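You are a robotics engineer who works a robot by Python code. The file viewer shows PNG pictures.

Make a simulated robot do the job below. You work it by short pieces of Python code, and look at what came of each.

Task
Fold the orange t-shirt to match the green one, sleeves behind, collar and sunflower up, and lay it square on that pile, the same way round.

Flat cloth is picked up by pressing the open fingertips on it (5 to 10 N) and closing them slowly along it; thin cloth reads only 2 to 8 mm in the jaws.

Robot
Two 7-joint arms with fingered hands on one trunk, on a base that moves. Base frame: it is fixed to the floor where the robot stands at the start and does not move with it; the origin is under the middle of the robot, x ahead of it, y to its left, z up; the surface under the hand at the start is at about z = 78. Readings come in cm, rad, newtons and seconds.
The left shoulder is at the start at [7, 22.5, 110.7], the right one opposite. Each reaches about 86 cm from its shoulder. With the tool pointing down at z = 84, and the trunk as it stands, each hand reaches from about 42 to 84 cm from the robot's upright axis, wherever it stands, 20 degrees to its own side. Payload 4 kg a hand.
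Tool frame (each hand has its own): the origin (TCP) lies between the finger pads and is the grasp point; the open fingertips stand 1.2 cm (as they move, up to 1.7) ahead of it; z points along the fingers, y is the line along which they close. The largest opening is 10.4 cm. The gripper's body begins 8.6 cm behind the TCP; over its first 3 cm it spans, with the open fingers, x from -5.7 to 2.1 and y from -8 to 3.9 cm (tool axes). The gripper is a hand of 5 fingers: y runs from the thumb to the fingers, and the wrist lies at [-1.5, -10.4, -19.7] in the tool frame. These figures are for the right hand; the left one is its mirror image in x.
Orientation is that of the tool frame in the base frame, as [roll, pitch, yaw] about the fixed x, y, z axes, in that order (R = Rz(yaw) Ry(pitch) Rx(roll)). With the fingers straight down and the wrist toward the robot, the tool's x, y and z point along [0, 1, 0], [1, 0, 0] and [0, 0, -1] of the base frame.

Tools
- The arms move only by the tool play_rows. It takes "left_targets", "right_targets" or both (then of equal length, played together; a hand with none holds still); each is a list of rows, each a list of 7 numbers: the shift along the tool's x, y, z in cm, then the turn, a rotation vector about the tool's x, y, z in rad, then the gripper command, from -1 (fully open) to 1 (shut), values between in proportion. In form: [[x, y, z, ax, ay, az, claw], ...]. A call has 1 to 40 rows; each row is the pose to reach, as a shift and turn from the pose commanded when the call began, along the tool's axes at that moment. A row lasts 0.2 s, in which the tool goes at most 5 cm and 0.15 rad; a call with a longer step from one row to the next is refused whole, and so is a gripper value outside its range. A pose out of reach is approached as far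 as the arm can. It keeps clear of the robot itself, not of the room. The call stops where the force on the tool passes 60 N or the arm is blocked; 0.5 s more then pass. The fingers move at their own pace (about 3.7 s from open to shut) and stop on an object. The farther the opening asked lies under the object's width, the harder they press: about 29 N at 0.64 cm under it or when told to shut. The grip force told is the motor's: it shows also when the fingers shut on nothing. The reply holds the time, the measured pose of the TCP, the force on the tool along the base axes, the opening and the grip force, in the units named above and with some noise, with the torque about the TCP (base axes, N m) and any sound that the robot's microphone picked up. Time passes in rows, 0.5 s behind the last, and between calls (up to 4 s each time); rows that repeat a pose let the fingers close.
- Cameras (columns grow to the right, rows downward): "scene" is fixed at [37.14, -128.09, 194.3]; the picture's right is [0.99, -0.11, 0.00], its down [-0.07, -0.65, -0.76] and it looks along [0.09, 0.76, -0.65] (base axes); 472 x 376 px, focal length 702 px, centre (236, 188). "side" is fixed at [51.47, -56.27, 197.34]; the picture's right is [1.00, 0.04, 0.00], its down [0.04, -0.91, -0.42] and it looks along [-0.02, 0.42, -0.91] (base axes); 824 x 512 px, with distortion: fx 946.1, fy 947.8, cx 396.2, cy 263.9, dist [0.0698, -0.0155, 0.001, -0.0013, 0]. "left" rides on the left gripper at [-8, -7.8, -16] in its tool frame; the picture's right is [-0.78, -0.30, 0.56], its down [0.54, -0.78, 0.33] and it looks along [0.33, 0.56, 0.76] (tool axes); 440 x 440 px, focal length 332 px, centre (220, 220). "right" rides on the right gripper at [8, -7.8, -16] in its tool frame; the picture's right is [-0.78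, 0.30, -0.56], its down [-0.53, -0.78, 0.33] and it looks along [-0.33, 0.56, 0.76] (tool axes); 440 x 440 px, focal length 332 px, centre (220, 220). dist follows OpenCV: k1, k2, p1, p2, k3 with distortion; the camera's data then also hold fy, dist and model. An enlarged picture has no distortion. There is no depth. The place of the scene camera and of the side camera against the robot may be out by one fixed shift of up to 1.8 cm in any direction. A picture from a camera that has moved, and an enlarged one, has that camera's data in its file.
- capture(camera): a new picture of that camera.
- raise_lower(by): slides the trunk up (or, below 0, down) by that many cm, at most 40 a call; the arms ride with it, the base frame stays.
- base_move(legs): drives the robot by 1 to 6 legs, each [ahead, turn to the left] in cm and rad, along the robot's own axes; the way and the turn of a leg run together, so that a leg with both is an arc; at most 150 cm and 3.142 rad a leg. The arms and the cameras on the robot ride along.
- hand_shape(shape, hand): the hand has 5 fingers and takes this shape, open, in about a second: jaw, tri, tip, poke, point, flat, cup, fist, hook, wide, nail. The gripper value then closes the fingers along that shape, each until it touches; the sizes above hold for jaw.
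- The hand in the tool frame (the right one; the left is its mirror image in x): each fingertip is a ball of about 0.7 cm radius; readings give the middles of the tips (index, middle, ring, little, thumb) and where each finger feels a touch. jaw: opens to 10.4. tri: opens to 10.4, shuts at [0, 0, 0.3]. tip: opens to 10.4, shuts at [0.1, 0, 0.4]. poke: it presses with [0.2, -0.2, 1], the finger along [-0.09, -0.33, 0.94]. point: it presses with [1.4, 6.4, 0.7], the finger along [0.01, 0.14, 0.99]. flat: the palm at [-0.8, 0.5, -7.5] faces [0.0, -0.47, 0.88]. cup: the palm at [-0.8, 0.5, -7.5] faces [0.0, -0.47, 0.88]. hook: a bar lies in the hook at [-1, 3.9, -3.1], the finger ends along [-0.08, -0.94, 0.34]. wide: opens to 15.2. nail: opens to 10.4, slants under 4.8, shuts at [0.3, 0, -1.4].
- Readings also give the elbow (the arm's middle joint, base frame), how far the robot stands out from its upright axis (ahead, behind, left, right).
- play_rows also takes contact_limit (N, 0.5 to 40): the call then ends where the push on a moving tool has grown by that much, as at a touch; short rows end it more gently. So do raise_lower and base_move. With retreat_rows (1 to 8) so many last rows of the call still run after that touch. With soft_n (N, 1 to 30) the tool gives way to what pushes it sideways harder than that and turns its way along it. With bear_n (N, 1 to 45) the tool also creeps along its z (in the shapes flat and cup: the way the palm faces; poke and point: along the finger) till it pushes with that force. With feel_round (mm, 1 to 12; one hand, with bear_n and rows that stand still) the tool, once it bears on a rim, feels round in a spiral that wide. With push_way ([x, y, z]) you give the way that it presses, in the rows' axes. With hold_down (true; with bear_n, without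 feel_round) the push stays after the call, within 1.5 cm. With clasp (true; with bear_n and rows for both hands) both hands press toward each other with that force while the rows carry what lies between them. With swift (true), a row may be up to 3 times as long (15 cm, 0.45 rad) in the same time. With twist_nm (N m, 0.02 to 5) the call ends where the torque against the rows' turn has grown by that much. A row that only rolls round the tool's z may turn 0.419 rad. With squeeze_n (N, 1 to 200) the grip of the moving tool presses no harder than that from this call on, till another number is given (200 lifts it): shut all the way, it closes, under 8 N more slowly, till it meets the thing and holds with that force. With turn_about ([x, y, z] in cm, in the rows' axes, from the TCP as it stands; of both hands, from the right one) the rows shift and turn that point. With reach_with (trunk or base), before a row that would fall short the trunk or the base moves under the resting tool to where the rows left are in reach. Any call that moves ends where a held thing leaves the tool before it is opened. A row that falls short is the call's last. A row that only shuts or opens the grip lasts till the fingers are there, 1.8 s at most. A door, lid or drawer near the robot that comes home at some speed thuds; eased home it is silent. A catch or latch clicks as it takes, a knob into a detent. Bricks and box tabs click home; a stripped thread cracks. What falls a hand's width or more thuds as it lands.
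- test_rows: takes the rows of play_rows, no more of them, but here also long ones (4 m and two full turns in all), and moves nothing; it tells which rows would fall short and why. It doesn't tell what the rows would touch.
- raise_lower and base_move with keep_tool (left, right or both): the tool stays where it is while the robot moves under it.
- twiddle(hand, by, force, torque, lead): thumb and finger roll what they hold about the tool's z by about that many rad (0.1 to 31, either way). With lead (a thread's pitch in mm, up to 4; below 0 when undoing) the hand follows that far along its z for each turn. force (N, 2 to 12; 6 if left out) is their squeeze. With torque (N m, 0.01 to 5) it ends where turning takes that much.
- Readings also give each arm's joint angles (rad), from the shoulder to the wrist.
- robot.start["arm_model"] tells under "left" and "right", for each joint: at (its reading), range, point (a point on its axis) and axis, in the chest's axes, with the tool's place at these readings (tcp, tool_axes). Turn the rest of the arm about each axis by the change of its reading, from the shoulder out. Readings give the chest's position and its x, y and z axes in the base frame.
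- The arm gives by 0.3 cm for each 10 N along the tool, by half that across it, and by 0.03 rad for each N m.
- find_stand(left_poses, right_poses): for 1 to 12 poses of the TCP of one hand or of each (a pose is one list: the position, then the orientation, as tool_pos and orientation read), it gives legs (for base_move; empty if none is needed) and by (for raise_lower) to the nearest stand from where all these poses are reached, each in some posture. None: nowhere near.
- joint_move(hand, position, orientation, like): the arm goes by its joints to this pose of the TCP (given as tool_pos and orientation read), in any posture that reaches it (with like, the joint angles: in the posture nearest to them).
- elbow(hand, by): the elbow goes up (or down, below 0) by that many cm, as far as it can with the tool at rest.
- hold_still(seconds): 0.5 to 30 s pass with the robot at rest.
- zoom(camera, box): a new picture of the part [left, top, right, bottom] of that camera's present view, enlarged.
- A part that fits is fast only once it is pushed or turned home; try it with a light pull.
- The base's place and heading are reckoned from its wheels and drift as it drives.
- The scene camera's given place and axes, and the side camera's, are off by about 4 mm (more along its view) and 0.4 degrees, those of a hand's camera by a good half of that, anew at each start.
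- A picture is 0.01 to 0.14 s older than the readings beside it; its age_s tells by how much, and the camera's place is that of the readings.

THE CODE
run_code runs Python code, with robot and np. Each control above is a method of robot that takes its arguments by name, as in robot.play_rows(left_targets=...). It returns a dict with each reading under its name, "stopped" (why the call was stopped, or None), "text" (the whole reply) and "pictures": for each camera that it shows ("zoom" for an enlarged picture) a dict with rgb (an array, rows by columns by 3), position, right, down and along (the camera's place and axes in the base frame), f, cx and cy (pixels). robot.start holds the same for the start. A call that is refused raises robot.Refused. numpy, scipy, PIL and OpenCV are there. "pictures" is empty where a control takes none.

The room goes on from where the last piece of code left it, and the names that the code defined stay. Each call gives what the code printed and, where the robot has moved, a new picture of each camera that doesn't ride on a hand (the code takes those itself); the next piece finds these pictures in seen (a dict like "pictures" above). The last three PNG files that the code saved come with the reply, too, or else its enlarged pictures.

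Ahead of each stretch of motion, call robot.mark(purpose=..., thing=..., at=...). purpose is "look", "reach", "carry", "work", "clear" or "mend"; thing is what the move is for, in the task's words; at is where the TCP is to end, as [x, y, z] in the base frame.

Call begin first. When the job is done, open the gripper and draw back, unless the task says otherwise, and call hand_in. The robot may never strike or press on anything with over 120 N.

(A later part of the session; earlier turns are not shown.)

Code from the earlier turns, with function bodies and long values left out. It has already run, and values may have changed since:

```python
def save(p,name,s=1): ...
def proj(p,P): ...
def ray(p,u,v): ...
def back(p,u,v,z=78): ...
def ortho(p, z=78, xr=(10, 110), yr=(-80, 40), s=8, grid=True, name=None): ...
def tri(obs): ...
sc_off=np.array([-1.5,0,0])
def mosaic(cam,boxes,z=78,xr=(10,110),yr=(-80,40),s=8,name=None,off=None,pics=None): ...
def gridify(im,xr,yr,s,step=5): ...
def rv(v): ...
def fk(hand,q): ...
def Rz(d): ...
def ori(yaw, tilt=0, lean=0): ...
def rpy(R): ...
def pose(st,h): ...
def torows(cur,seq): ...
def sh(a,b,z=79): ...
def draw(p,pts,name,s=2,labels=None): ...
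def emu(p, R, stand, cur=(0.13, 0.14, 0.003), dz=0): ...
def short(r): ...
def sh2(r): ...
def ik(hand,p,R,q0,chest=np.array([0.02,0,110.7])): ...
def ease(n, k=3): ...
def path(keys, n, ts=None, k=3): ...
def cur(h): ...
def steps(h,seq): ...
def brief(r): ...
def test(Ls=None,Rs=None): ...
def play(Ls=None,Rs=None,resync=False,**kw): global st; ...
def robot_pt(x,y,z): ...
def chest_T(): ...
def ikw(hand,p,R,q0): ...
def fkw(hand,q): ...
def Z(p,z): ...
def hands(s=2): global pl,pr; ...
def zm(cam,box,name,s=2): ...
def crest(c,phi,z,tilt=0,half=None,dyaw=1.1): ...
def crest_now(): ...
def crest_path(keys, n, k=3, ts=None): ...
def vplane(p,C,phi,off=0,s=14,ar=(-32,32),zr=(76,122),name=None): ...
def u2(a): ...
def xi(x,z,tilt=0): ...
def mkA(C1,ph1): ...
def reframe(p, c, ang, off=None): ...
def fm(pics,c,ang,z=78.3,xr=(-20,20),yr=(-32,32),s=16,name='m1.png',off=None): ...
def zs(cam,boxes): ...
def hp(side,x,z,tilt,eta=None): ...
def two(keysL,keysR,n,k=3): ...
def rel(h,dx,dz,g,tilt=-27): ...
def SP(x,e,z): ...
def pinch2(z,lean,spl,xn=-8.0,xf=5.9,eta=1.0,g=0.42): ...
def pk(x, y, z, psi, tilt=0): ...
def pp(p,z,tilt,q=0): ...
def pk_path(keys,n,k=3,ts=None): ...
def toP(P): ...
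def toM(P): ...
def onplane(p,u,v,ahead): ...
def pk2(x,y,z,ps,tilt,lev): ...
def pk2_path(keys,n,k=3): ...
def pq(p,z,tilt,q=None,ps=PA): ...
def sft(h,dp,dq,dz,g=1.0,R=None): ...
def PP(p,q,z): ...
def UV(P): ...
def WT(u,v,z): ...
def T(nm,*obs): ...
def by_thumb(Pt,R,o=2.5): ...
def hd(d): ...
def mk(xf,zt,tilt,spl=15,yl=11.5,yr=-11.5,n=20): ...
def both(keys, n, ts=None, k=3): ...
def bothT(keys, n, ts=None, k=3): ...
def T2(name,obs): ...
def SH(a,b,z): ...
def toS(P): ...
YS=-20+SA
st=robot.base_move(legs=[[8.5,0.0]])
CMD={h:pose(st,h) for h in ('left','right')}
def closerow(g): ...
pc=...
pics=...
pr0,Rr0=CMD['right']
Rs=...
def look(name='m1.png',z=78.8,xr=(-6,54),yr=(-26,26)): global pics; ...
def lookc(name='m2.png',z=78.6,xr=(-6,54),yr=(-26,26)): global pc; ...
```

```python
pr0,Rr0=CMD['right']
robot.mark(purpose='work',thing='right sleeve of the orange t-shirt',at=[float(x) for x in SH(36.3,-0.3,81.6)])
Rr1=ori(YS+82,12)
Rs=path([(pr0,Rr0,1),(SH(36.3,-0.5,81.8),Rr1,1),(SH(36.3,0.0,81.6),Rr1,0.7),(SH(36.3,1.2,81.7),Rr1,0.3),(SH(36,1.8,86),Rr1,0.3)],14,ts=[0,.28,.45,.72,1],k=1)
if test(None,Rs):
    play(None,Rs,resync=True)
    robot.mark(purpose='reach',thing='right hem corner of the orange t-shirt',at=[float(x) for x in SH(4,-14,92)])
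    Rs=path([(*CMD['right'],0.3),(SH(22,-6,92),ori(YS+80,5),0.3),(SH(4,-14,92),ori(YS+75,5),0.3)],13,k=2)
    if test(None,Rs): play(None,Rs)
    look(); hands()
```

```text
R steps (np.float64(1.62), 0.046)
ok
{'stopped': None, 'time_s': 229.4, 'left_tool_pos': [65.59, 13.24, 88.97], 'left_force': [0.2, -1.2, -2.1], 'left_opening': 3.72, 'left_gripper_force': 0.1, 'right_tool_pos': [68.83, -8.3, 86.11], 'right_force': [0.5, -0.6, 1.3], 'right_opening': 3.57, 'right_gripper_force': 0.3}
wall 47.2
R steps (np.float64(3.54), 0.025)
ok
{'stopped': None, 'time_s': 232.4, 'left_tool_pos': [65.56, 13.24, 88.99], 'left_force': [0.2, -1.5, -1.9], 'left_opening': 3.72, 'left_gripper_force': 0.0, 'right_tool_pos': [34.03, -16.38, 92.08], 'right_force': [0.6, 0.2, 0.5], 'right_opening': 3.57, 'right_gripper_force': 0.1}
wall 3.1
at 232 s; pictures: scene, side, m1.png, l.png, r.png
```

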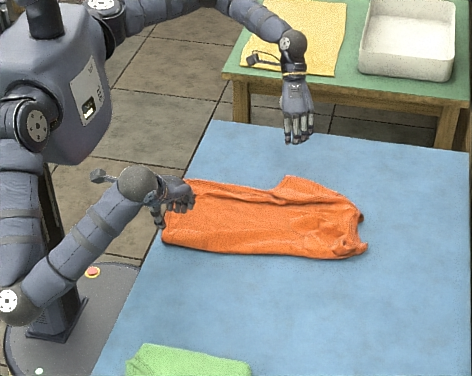

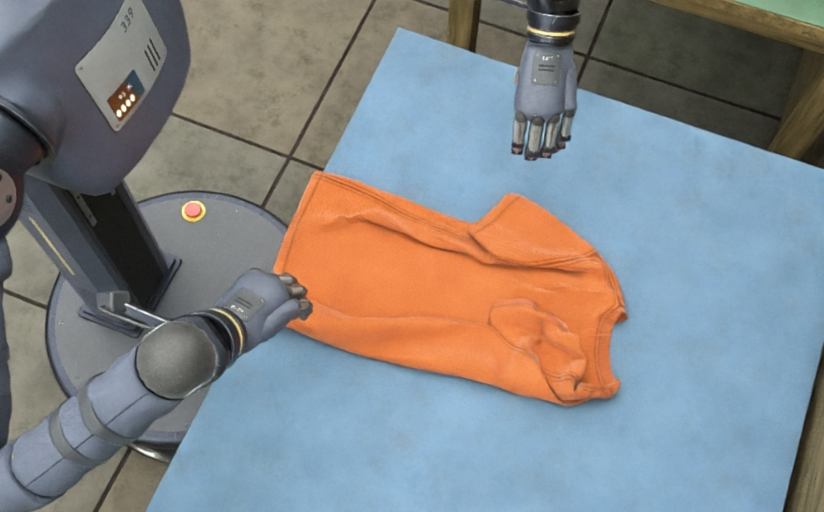

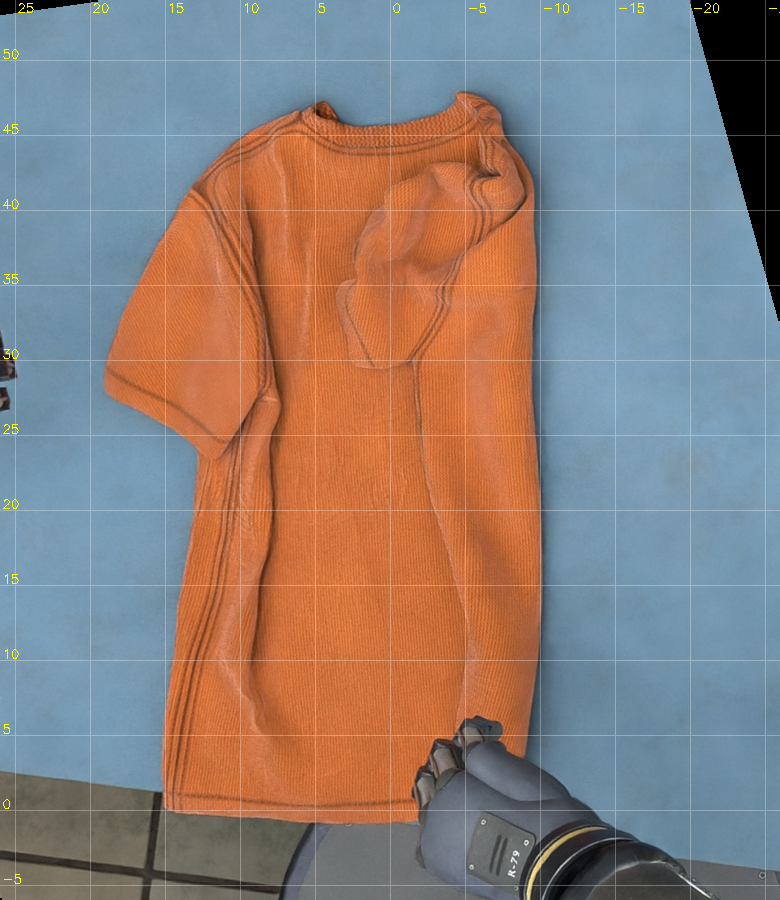

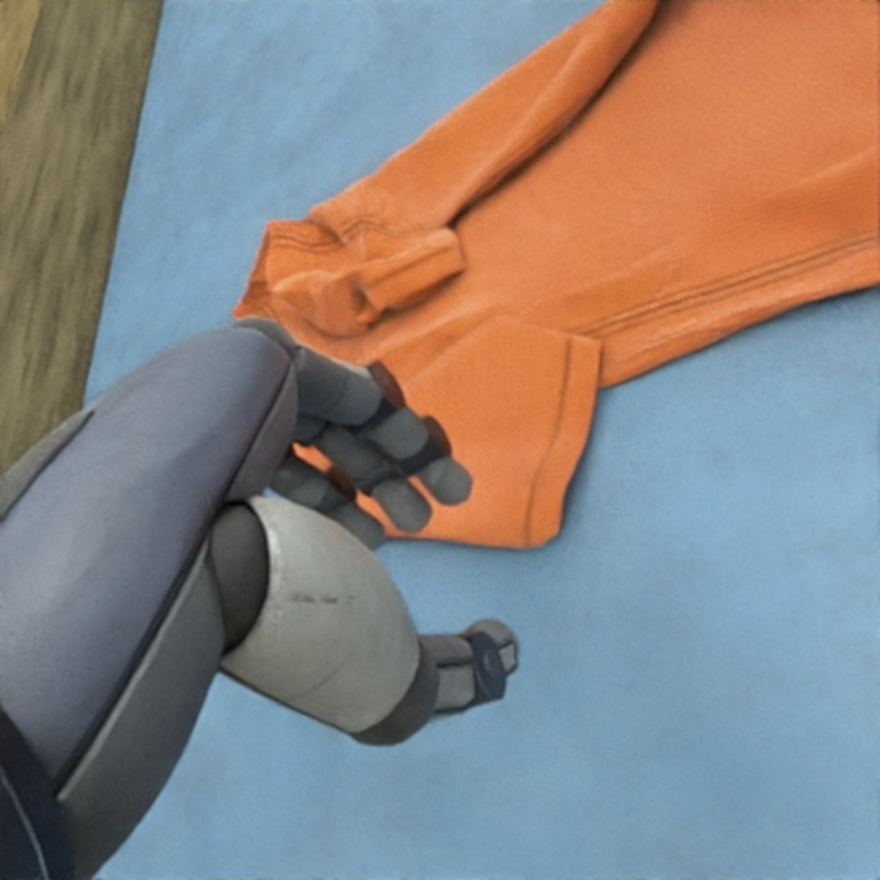

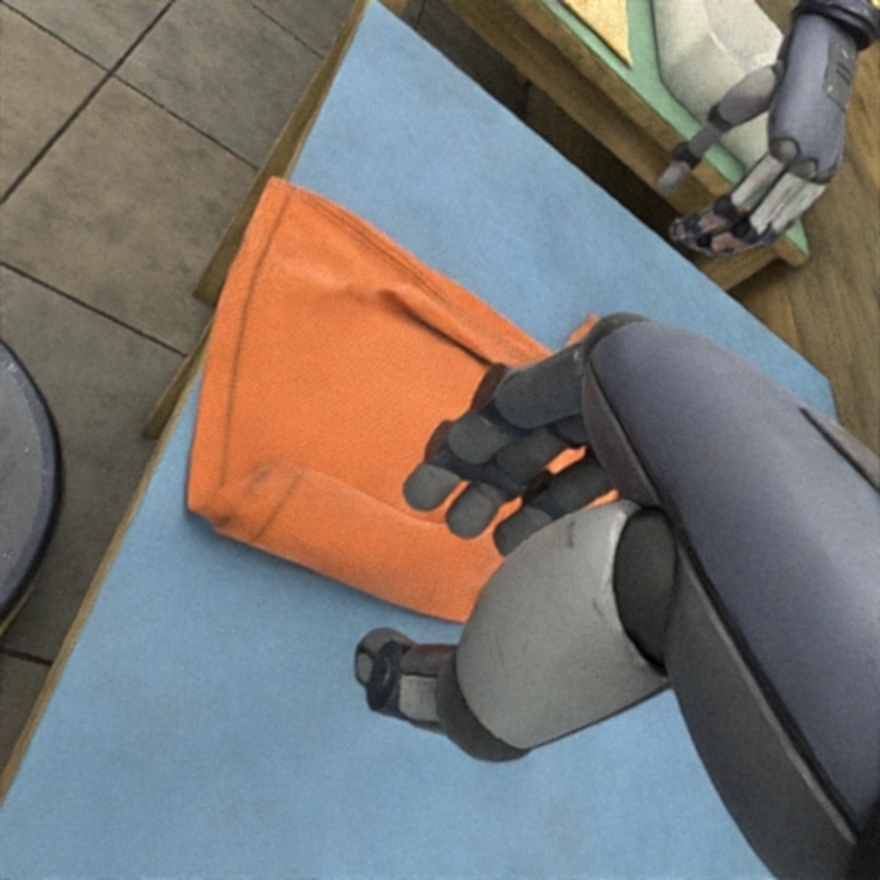

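```python
zl=zm('left',[110,85,250,195],'l.png',2); zr=zm('right',[75,190,195,310],'r.png',2); zsd=zm('side',[470,280,640,420],'m1.png',1)
```

```text
at 232 s; pictures: l.png, r.png, m1.png
```

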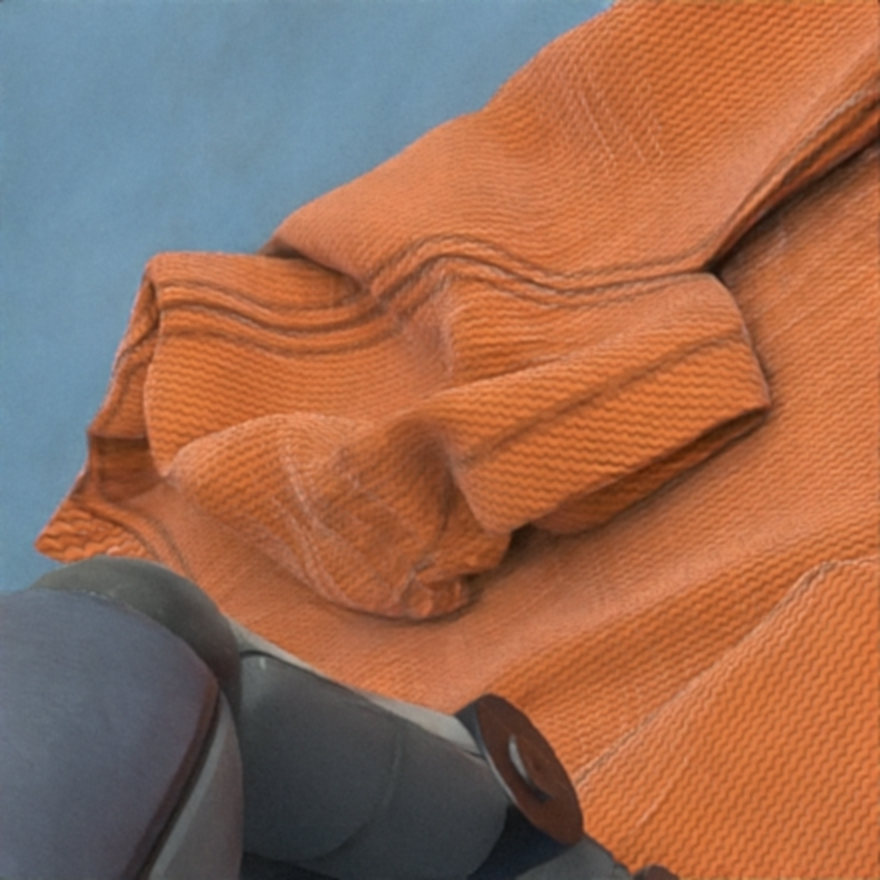

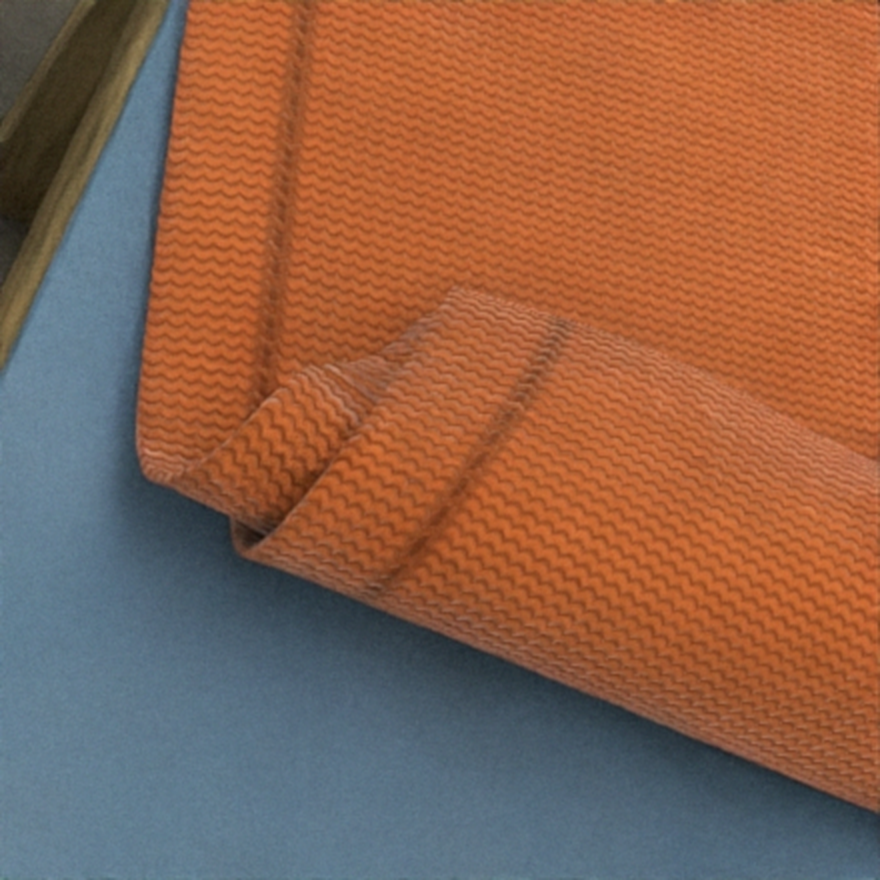

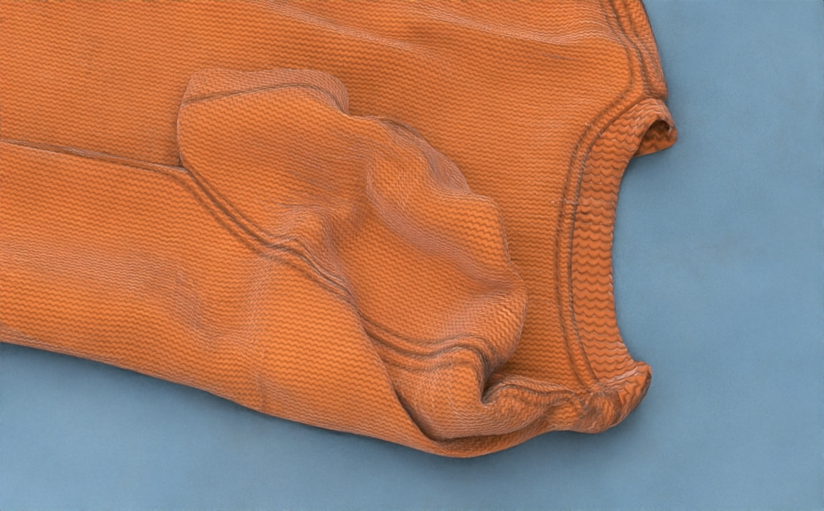

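```python
for nm,a,b in (('armpit',(186,168),(712,266)),('stitch low',(181,104),(752,338)),('stitch mid',(337,106),(465,462)),('seam bump',(290,238),(445,245)),('shoulder seam',(487,350),(160,300)),('collar seam',(596,387),(100,492))):
    X=T2(nm,[(zsd,*a),(zl,b[0]/2,b[1]/2)]); print('   ',toS(X))
zc=zm('scene',[150,205,230,265],'s.png',2)
zs2=zm('side',[250,270,390,360],'m1.png',1)
```

```text
armpit [ 62.32 -10.28  79.19] [0.06 0.06] [62.1 11.7]
    [30.1 -1.6]
stitch low [62.23 -7.83 79.35] [0.05 0.05] [61.2 13.9]
    [29.5  0.7]
stitch mid [67.66 -8.38 81.09] [0.01 0.01] [66.4 15.3]
    [34.9  1.4]
seam bump [ 66.01 -13.54  81.21] [0.13 0.13] [66.7  9.9]
    [34.4 -4. ]
shoulder seam [ 72.34 -17.78  82.12] [0.21 0.21] [74.1  8. ]
    [41.6 -6.7]
collar seam [ 76.81 -18.07  79.58] [0. 0.] [78.4  9.3]
    [46. -6.]
at 232 s; pictures: s.png, m1.png
```

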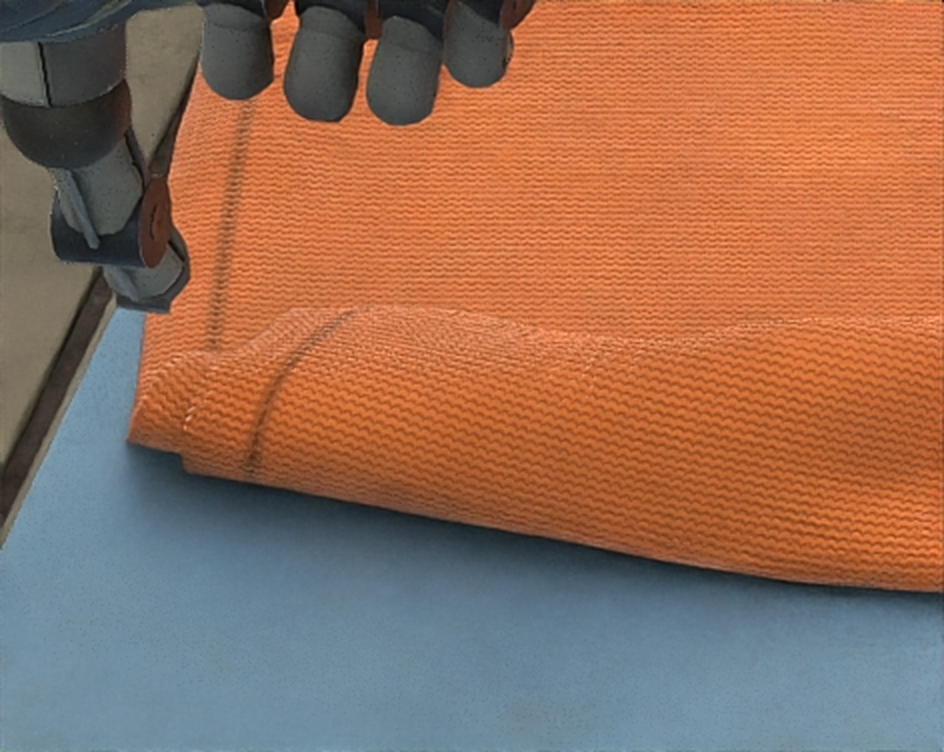

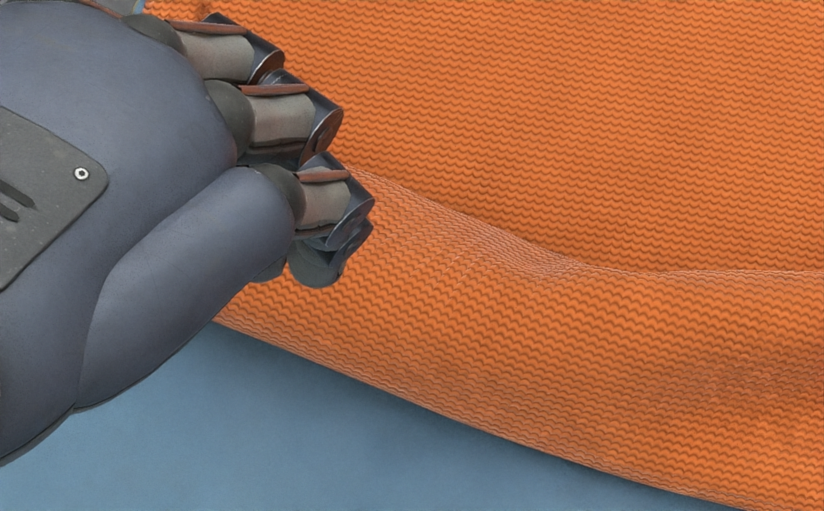

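```python
for nm,a,b in (('stitch far',(565,320),(357,308)),('outer hem corner',(243,555),(184,462)),('inner ply corner',(150,478),(130,440)),('hem far',(450,292),(298,308)),('inner ply top',(315,365),(178,353))):
    X=T2(nm,[(zr,a[0]/2,a[1]/2),(zc,b[0]/2,b[1]/2,sc_off)]); print('   ',toS(X))
print(UV(SH(0,-7,0)),UV(SH(0,15,0)))
for nm,a,b in (('top edge kink',(524,290),(172,470)),('front corner',(497,205),(330,600)),('front2',(440,150),(420,615)),('ridge',(375,170),(400,420))):
    X=T2(nm,[(zsd,*a),(zl,b[0]/2,b[1]/2)]); print('   ',toS(X))
```

```text
stitch far [36.13 -8.62 80.51] [0.22 0.22] [36.9  4.3]
    [ 4.2 -5.9]
outer hem corner [ 32.45 -11.45  79.23] [0.07 0.07] [34.4  0.3]
    [ 1.3 -9.5]
inner ply corner [ 31.42 -10.46  78.99] [0.08 0.08] [33.1  0.9]
    [ 0.  -8.8]
hem far [34.9  -8.07 79.98] [0.11 0.11] [35.6  4.4]
    [ 2.9 -5.6]
inner ply top [32.63 -9.69 80.72] [0.28 0.28] [34.   2.1]
    [ 1.  -7.7]
[32.9  2.7] [30.2 24.5]
top edge kink [ 74.1  -15.02  80.76] [0.09 0.09] [74.8 11.2]
    [42.6 -3.6]
front corner [ 73.26 -11.15  78.57] [0.51 0.51] [72.7 14.6]
    [41. -0.]
front2 [71.36 -9.02 78.51] [0.4 0.4] [70.1 15.9]
    [38.6  1.6]
ridge [ 68.8  -10.79  80.96] [0.19 0.19] [68.3 13.4]
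    [36.5 -0.7]
at 232 s; pictures: none, as the robot has not moved
```

```python
for nm,a,b in (('cuff hi corner',(338,77),(498,535)),('cuff low corner',(193,72),(768,405)),('cuff mid',(265,70),(640,465)),('stitch mid',(262,90),(600,392))):
    X=T2(nm,[(zsd,*a),(zl,b[0]/2,b[1]/2)]); print('   ',toS(X))
print(toS(back(zl,560/2,535/2,78.7)),toS(back(zl,660/2,492/2,78.7)))
```

```text
cuff hi corner [67.84 -6.98 80.48] [0.05 0.05] [66.1 16.6]
    [34.7  2.8]
cuff low corner [62.67 -6.45 79.14] [0.03 0.03] [61.1 15.4]
    [29.6  2.2]
cuff mid [65.14 -6.59 79.9 ] [0.06 0.06] [63.5 16.1]
    [32.   2.6]
stitch mid [64.93 -7.76 80.78] [0.06 0.06] [63.7 14.9]
    [32.1  1.4]
[34.6  1.9] [32.3  2.2]
at 232 s; pictures: none, as the robot has not moved
```

```python
RS=ori(YS-88,35)
Pth=SH(37.4,4.6,81.2)
robot.mark(purpose='mend',thing='right sleeve of the orange t-shirt',at=[float(x) for x in by_thumb(Pth,RS,2.6)])
Ls=path([(*CMD['left'],0.3),(by_thumb(SH(36,8,85.5),RS,2.6),RS,0.3),(by_thumb(Pth,RS,2.6),RS,0.3)],14,ts=[0,.72,1])
RPin=ori(YS+85,0)
Rs=path([(*CMD['right'],0.3),(SH(26,-12,87),RPin,0.3),(SH(29,-11.3,83),RPin,0.3)],14,ts=[0,.78,1])
if test(Ls,Rs):
    play(Ls,Rs)
    zl=zm('left',[130,180,330,380],'l.png',2); pr=robot.capture(camera='right')['pictures']['right']; save(pr,'r.png',2)
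```

```text
L steps (np.float64(2.65), 0.079)
R steps (np.float64(3.13), 0.023)
ok
{'stopped': None, 'time_s': 235.6, 'left_tool_pos': [70.48, -7.83, 82.99], 'left_force': [1.8, 0.5, -0.8], 'left_opening': 3.72, 'left_gripper_force': 0.1, 'right_tool_pos': [59.02, -19.42, 82.93], 'right_force': [-0.1, 1.7, 0.4], 'right_opening': 3.57, 'right_gripper_force': 0.1}
wall 3.7
at 236 s; pictures: scene, side, l.png, r.png
```

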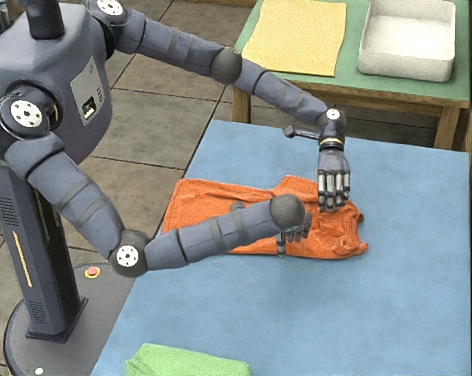

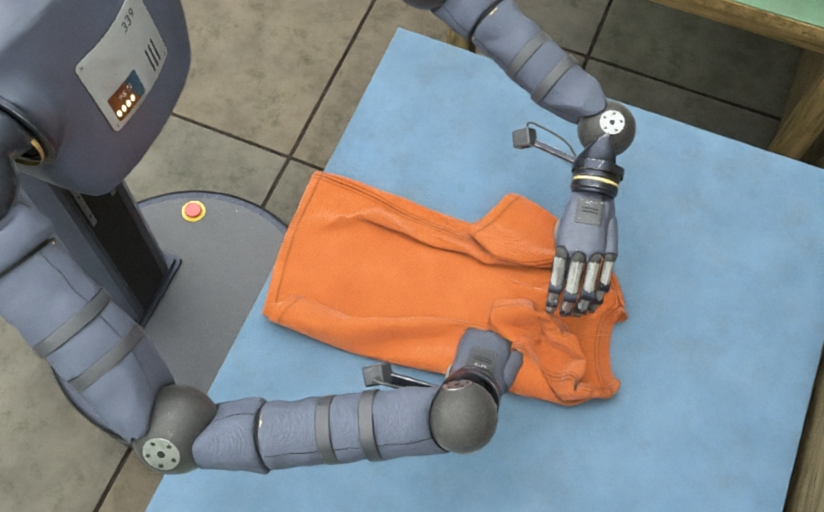

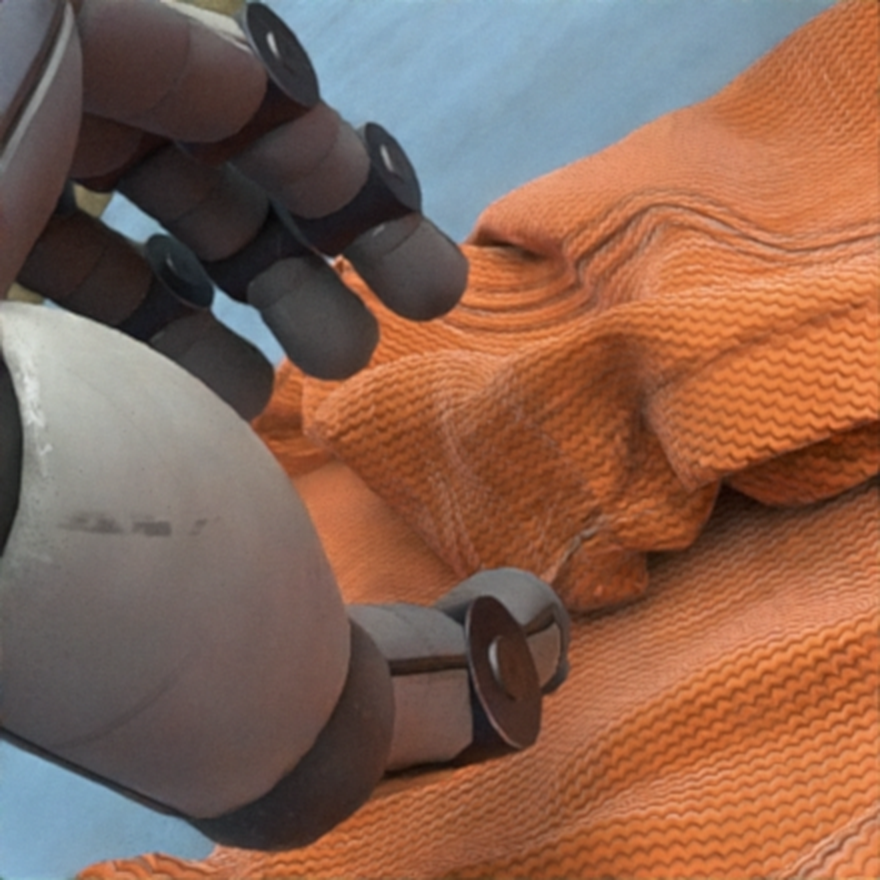

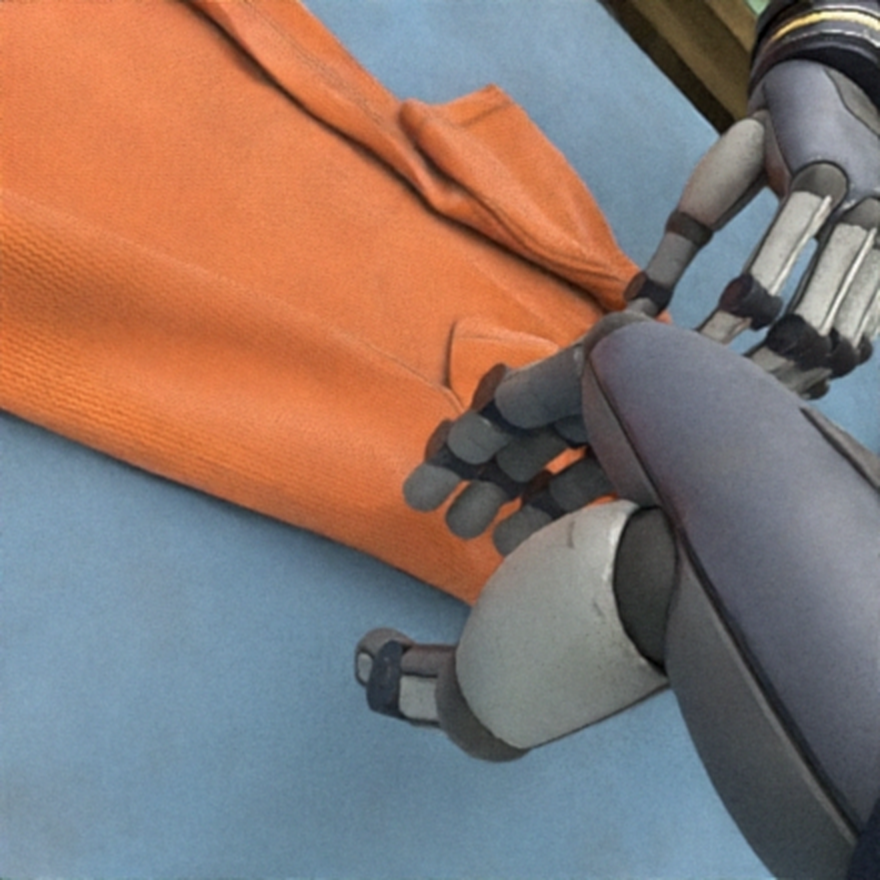

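```python
RS2=ori(YS-88,42)
k1=by_thumb(SH(38.2,3.4,79.4),RS2,2.6); k2=by_thumb(SH(38.2,1.6,79.25),RS2,2.6)
Ls=path([(*CMD['left'],0.3),(k1,RS2,0.3),(k2,RS2,0.3)],8,ts=[0,.55,1],k=1)
Rs=path([(*CMD['right'],0.3),(SH(29,-11.3,79.3),RPin,0.3)],8,k=2)
robot.mark(purpose='mend',thing='right sleeve of the orange t-shirt',at=[float(x) for x in k2])
if test(Ls,Rs):
    play(Ls,Rs)
    zl=zm('left',[130,180,330,380],'l.png',2); zr=zm('right',[60,150,300,390],'r.png',2)
```

```text
L steps (np.float64(0.64), 0.032)
R steps (np.float64(0.62), 0.0)
ok
right off by [0.01 0.09 0.24]
{'stopped': None, 'time_s': 237.7, 'left_tool_pos': [70.56, -10.7, 81.25], 'left_force': [-0.6, 0.2, 0.1], 'left_opening': 3.72, 'left_gripper_force': 0.1, 'right_tool_pos': [59.08, -19.37, 79.54], 'right_force': [-1.0, 1.7, 3.4], 'right_opening': 3.53, 'right_gripper_force': 0.1}
wall 23.6
at 238 s; pictures: scene, side, l.png, r.png
```

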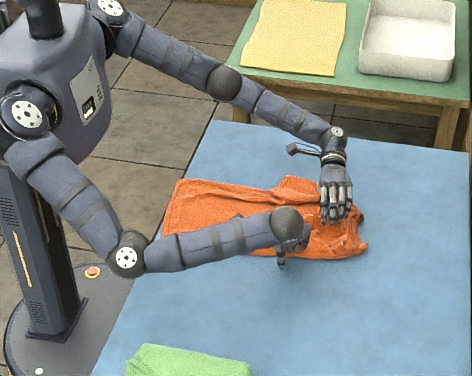

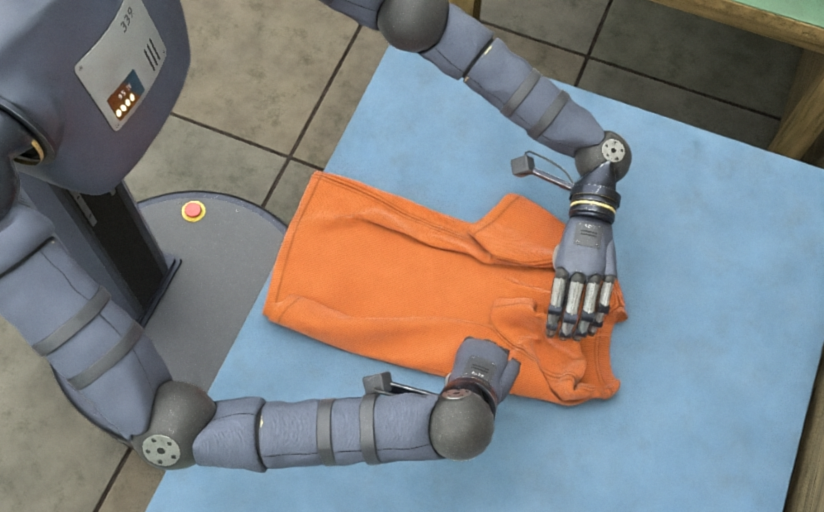

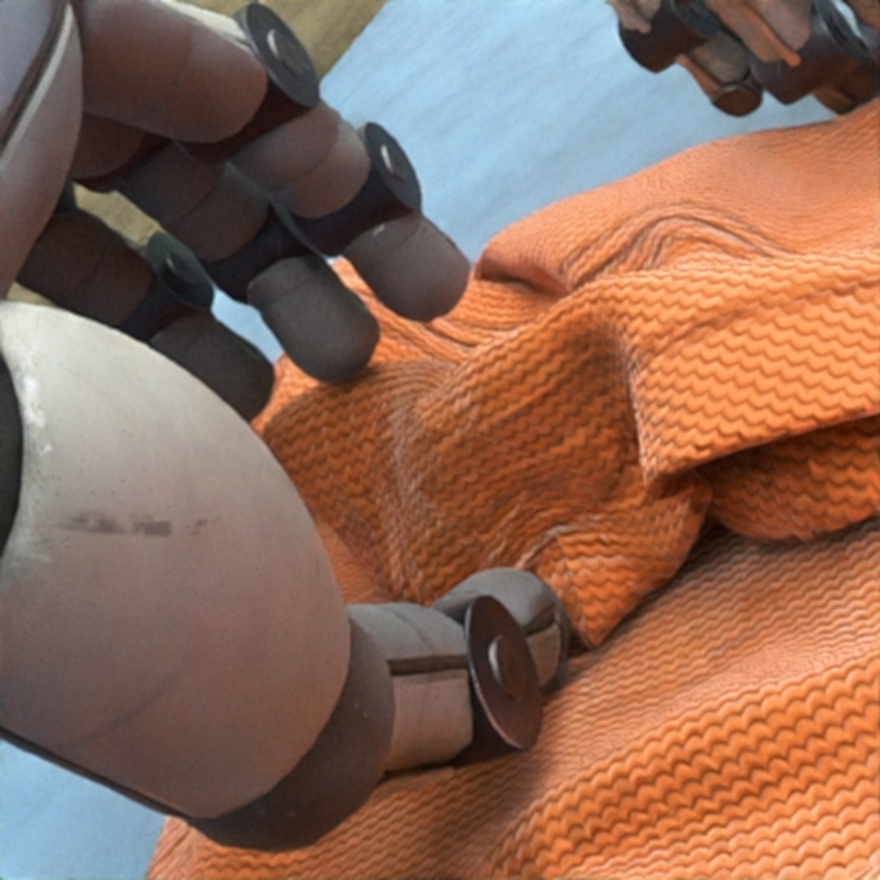

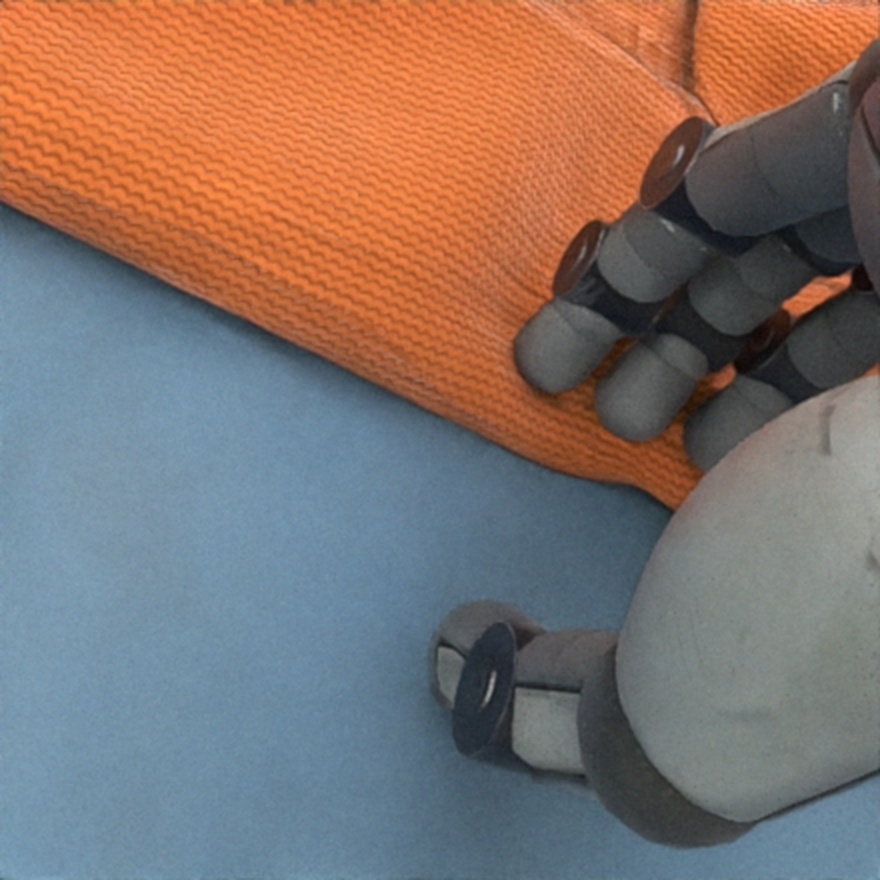

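```python
RS3=ori(YS-88,49)
pin=SH(38.2,0.0,80.0)-RS3[:,2]*0.35
Ls=path([(*CMD['left'],0.3),(pin,RS3,1.0)],7,k=1); Ls+=[Ls[-1]]*2
if test(Ls):
    play(Ls)
    print(st['left_fingertips'])
    zl=zm('left',[130,180,330,380],'l0.png',2)
    robot.mark(purpose='mend',thing='right sleeve of the orange t-shirt',at=[float(x) for x in SH(38.5,2.3,82.3)])
    Ls=path([(*CMD['left'],1),(SH(38.3,0.8,81.6),RS3,1),(SH(38.5,2.3,82.3),RS3,1)],5,k=1)
    play(Ls)
    print(st['left_fingertips'])
    zl=zm('left',[130,150,370,390],'l.png',2);  zsd=zm('side',[470,280,640,420],'m1.png',1)
```

```text
L steps (np.float64(0.18), 0.02)
{'left hand would fall short': 'row 7, 8, 9 (row 7: the arm is stretched; short by 0.4 cm and 0.017 rad; the last pose is in reach with the trunk moved by -15.0 cm; with reach_with the robot looks for a place from which the rows are in reach)'}
at 238 s; pictures: scene, side
```

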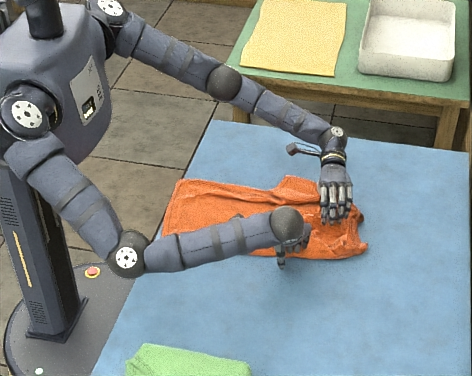

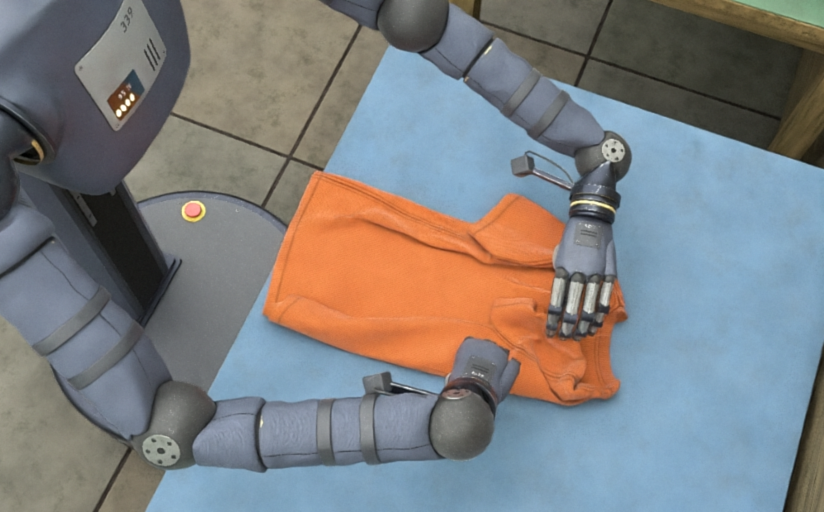

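```python
RS3=ori(YS-80,48)
pin=SH(38.2,0.0,80.0)-RS3[:,2]*0.35
Ls=path([(*CMD['left'],0.3),(pin,RS3,1.0)],7,k=1); Ls+=[Ls[-1]]*2
if test(Ls):
    play(Ls)
    print(st['left_fingertips'])
    zl=zm('left',[130,180,330,380],'l0.png',2)
    robot.mark(purpose='mend',thing='right sleeve of the orange t-shirt',at=[float(x) for x in SH(38.5,2.3,82.3)])
    Ls=path([(*CMD['left'],1),(SH(38.3,0.8,81.6),RS3,1),(SH(38.5,2.3,82.3),RS3,1)],5,k=1)
    if test(Ls): play(Ls)
    print(st['left_fingertips'])
    zl=zm('left',[130,150,370,390],'l.png',2);  zsd=zm('side',[470,280,640,420],'m1.png',1)
```

```text
L steps (np.float64(0.18), 0.029)
ok
{'stopped': None, 'time_s': 240.1, 'left_tool_pos': [70.55, -10.34, 80.24], 'left_force': [1.1, -0.6, 0.3], 'left_opening': 0.49, 'left_gripper_force': 29.1, 'right_tool_pos': [59.05, -19.38, 79.53], 'right_force': [0.1, 0.5, 3.9], 'right_opening': 3.61, 'right_gripper_force': 0.0}
wall 46.3
[[-0.19, 1.51, 0.53], [1.18, 0.54, 0.16], [2.76, 0.54, 0.02], [4.05, 0.65, -1.1], [-0.02, 0.3, -0.21]]
L steps (np.float64(0.82), 0.0)
ok
{'stopped': None, 'time_s': 241.6, 'left_tool_pos': [71.33, -8.45, 82.39], 'left_force': [0.0, -1.7, 0.3], 'left_opening': 0.0, 'left_gripper_force': 29.1, 'right_tool_pos': [59.06, -19.38, 79.55], 'right_force': [0.0, 0.7, 4.3], 'right_opening': 3.57, 'right_gripper_force': 0.1}
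wall 32.0
[[-0.94, 1.27, 0.66], [1.02, 0.0, -0.01], [2.79, 0.19, -0.03], [4.18, 0.48, -1.16], [-0.1, 0.72, -0.34]]
at 242 s; pictures: scene, side, l0.png, l.png, m1.png
```

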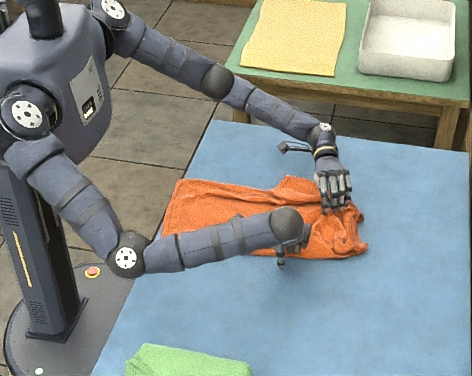

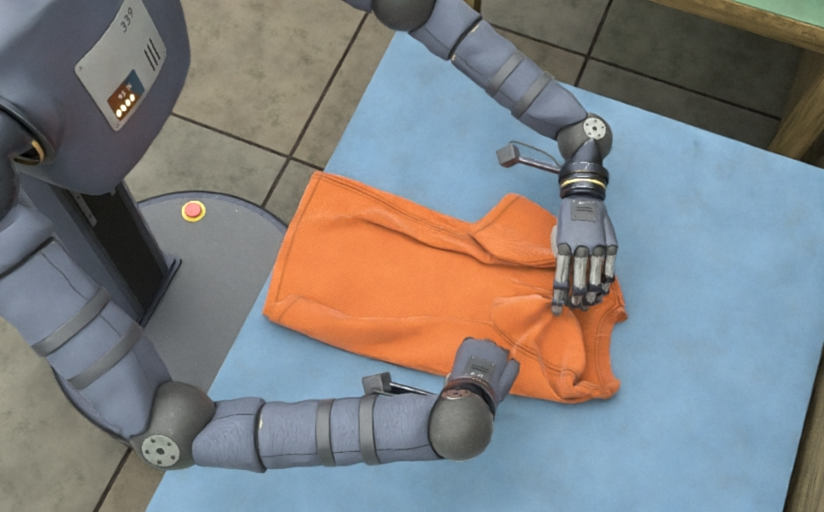

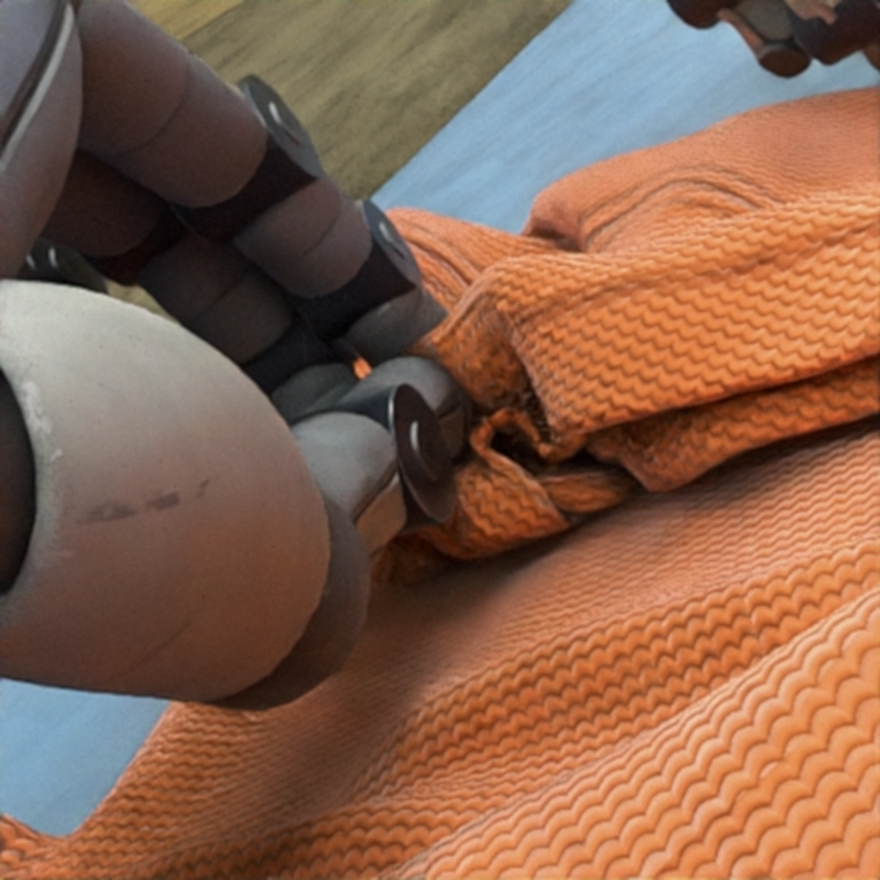

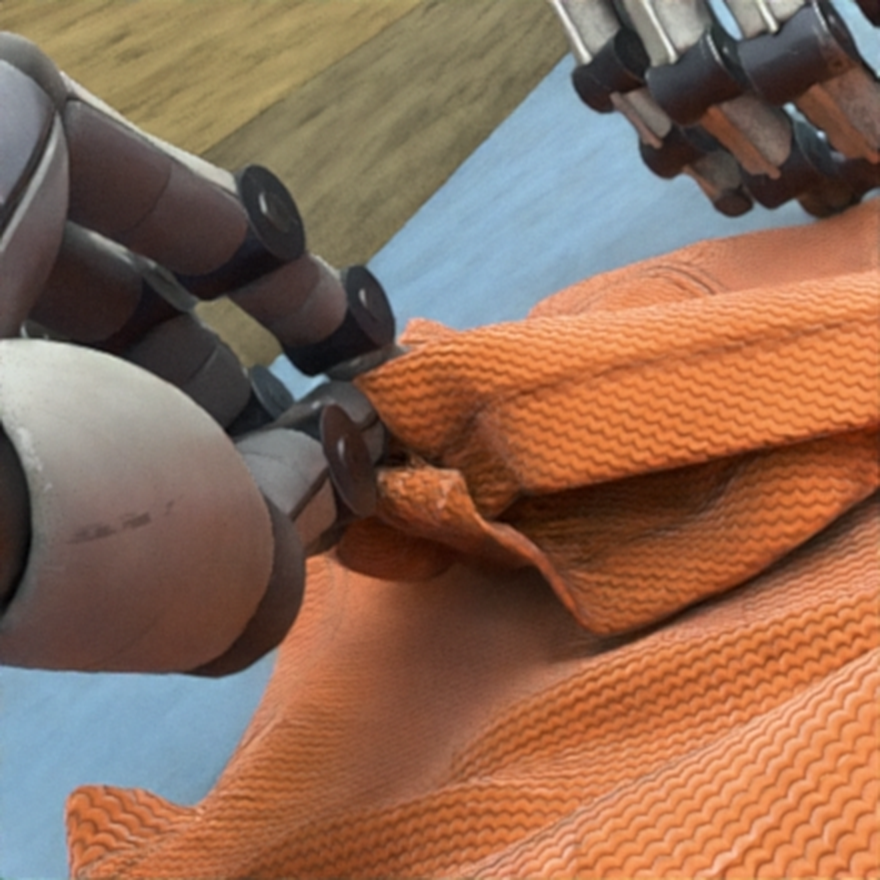

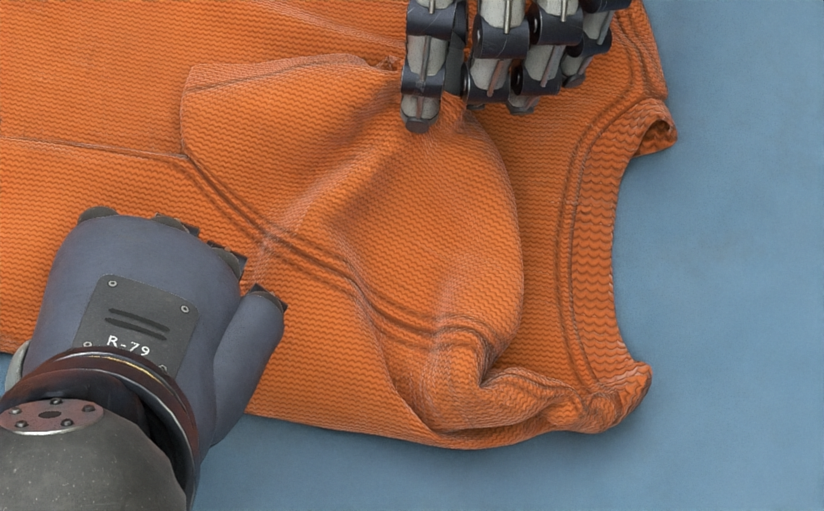

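```python
RS4=ori(YS-70,48)
robot.mark(purpose='mend',thing='right sleeve of the orange t-shirt',at=[float(x) for x in SH(40.3,3.7,81.8)])
Ls=path([(*CMD['left'],1),(SH(40.3,3.7,81.8),RS4,1)],5,k=1)
if test(Ls): play(Ls)
print(st['left_fingertips'])
zl=zm('left',[130,150,370,390],'l.png',2);  zsd=zm('side',[470,280,640,420],'m1.png',1); zc=zm('scene',[280,195,380,275],'s.png',2)
```

```text
L steps (np.float64(0.58), 0.044)
ok
{'stopped': None, 'time_s': 243.4, 'left_tool_pos': [73.39, -7.45, 81.84], 'left_force': [0.8, -0.7, -0.8], 'left_opening': 0.0, 'left_gripper_force': 28.7, 'right_tool_pos': [59.07, -19.37, 79.54], 'right_force': [0.3, 1.2, 3.9], 'right_opening': 3.65, 'right_gripper_force': 0.0}
wall 29.5
[[-0.9, 1.35, 0.63], [1.12, 0.09, 0.01], [2.79, 0.19, -0.03], [4.18, 0.48, -1.16], [-0.16, 0.79, -0.31]]
at 244 s; pictures: scene, side, l.png, m1.png, s.png
```

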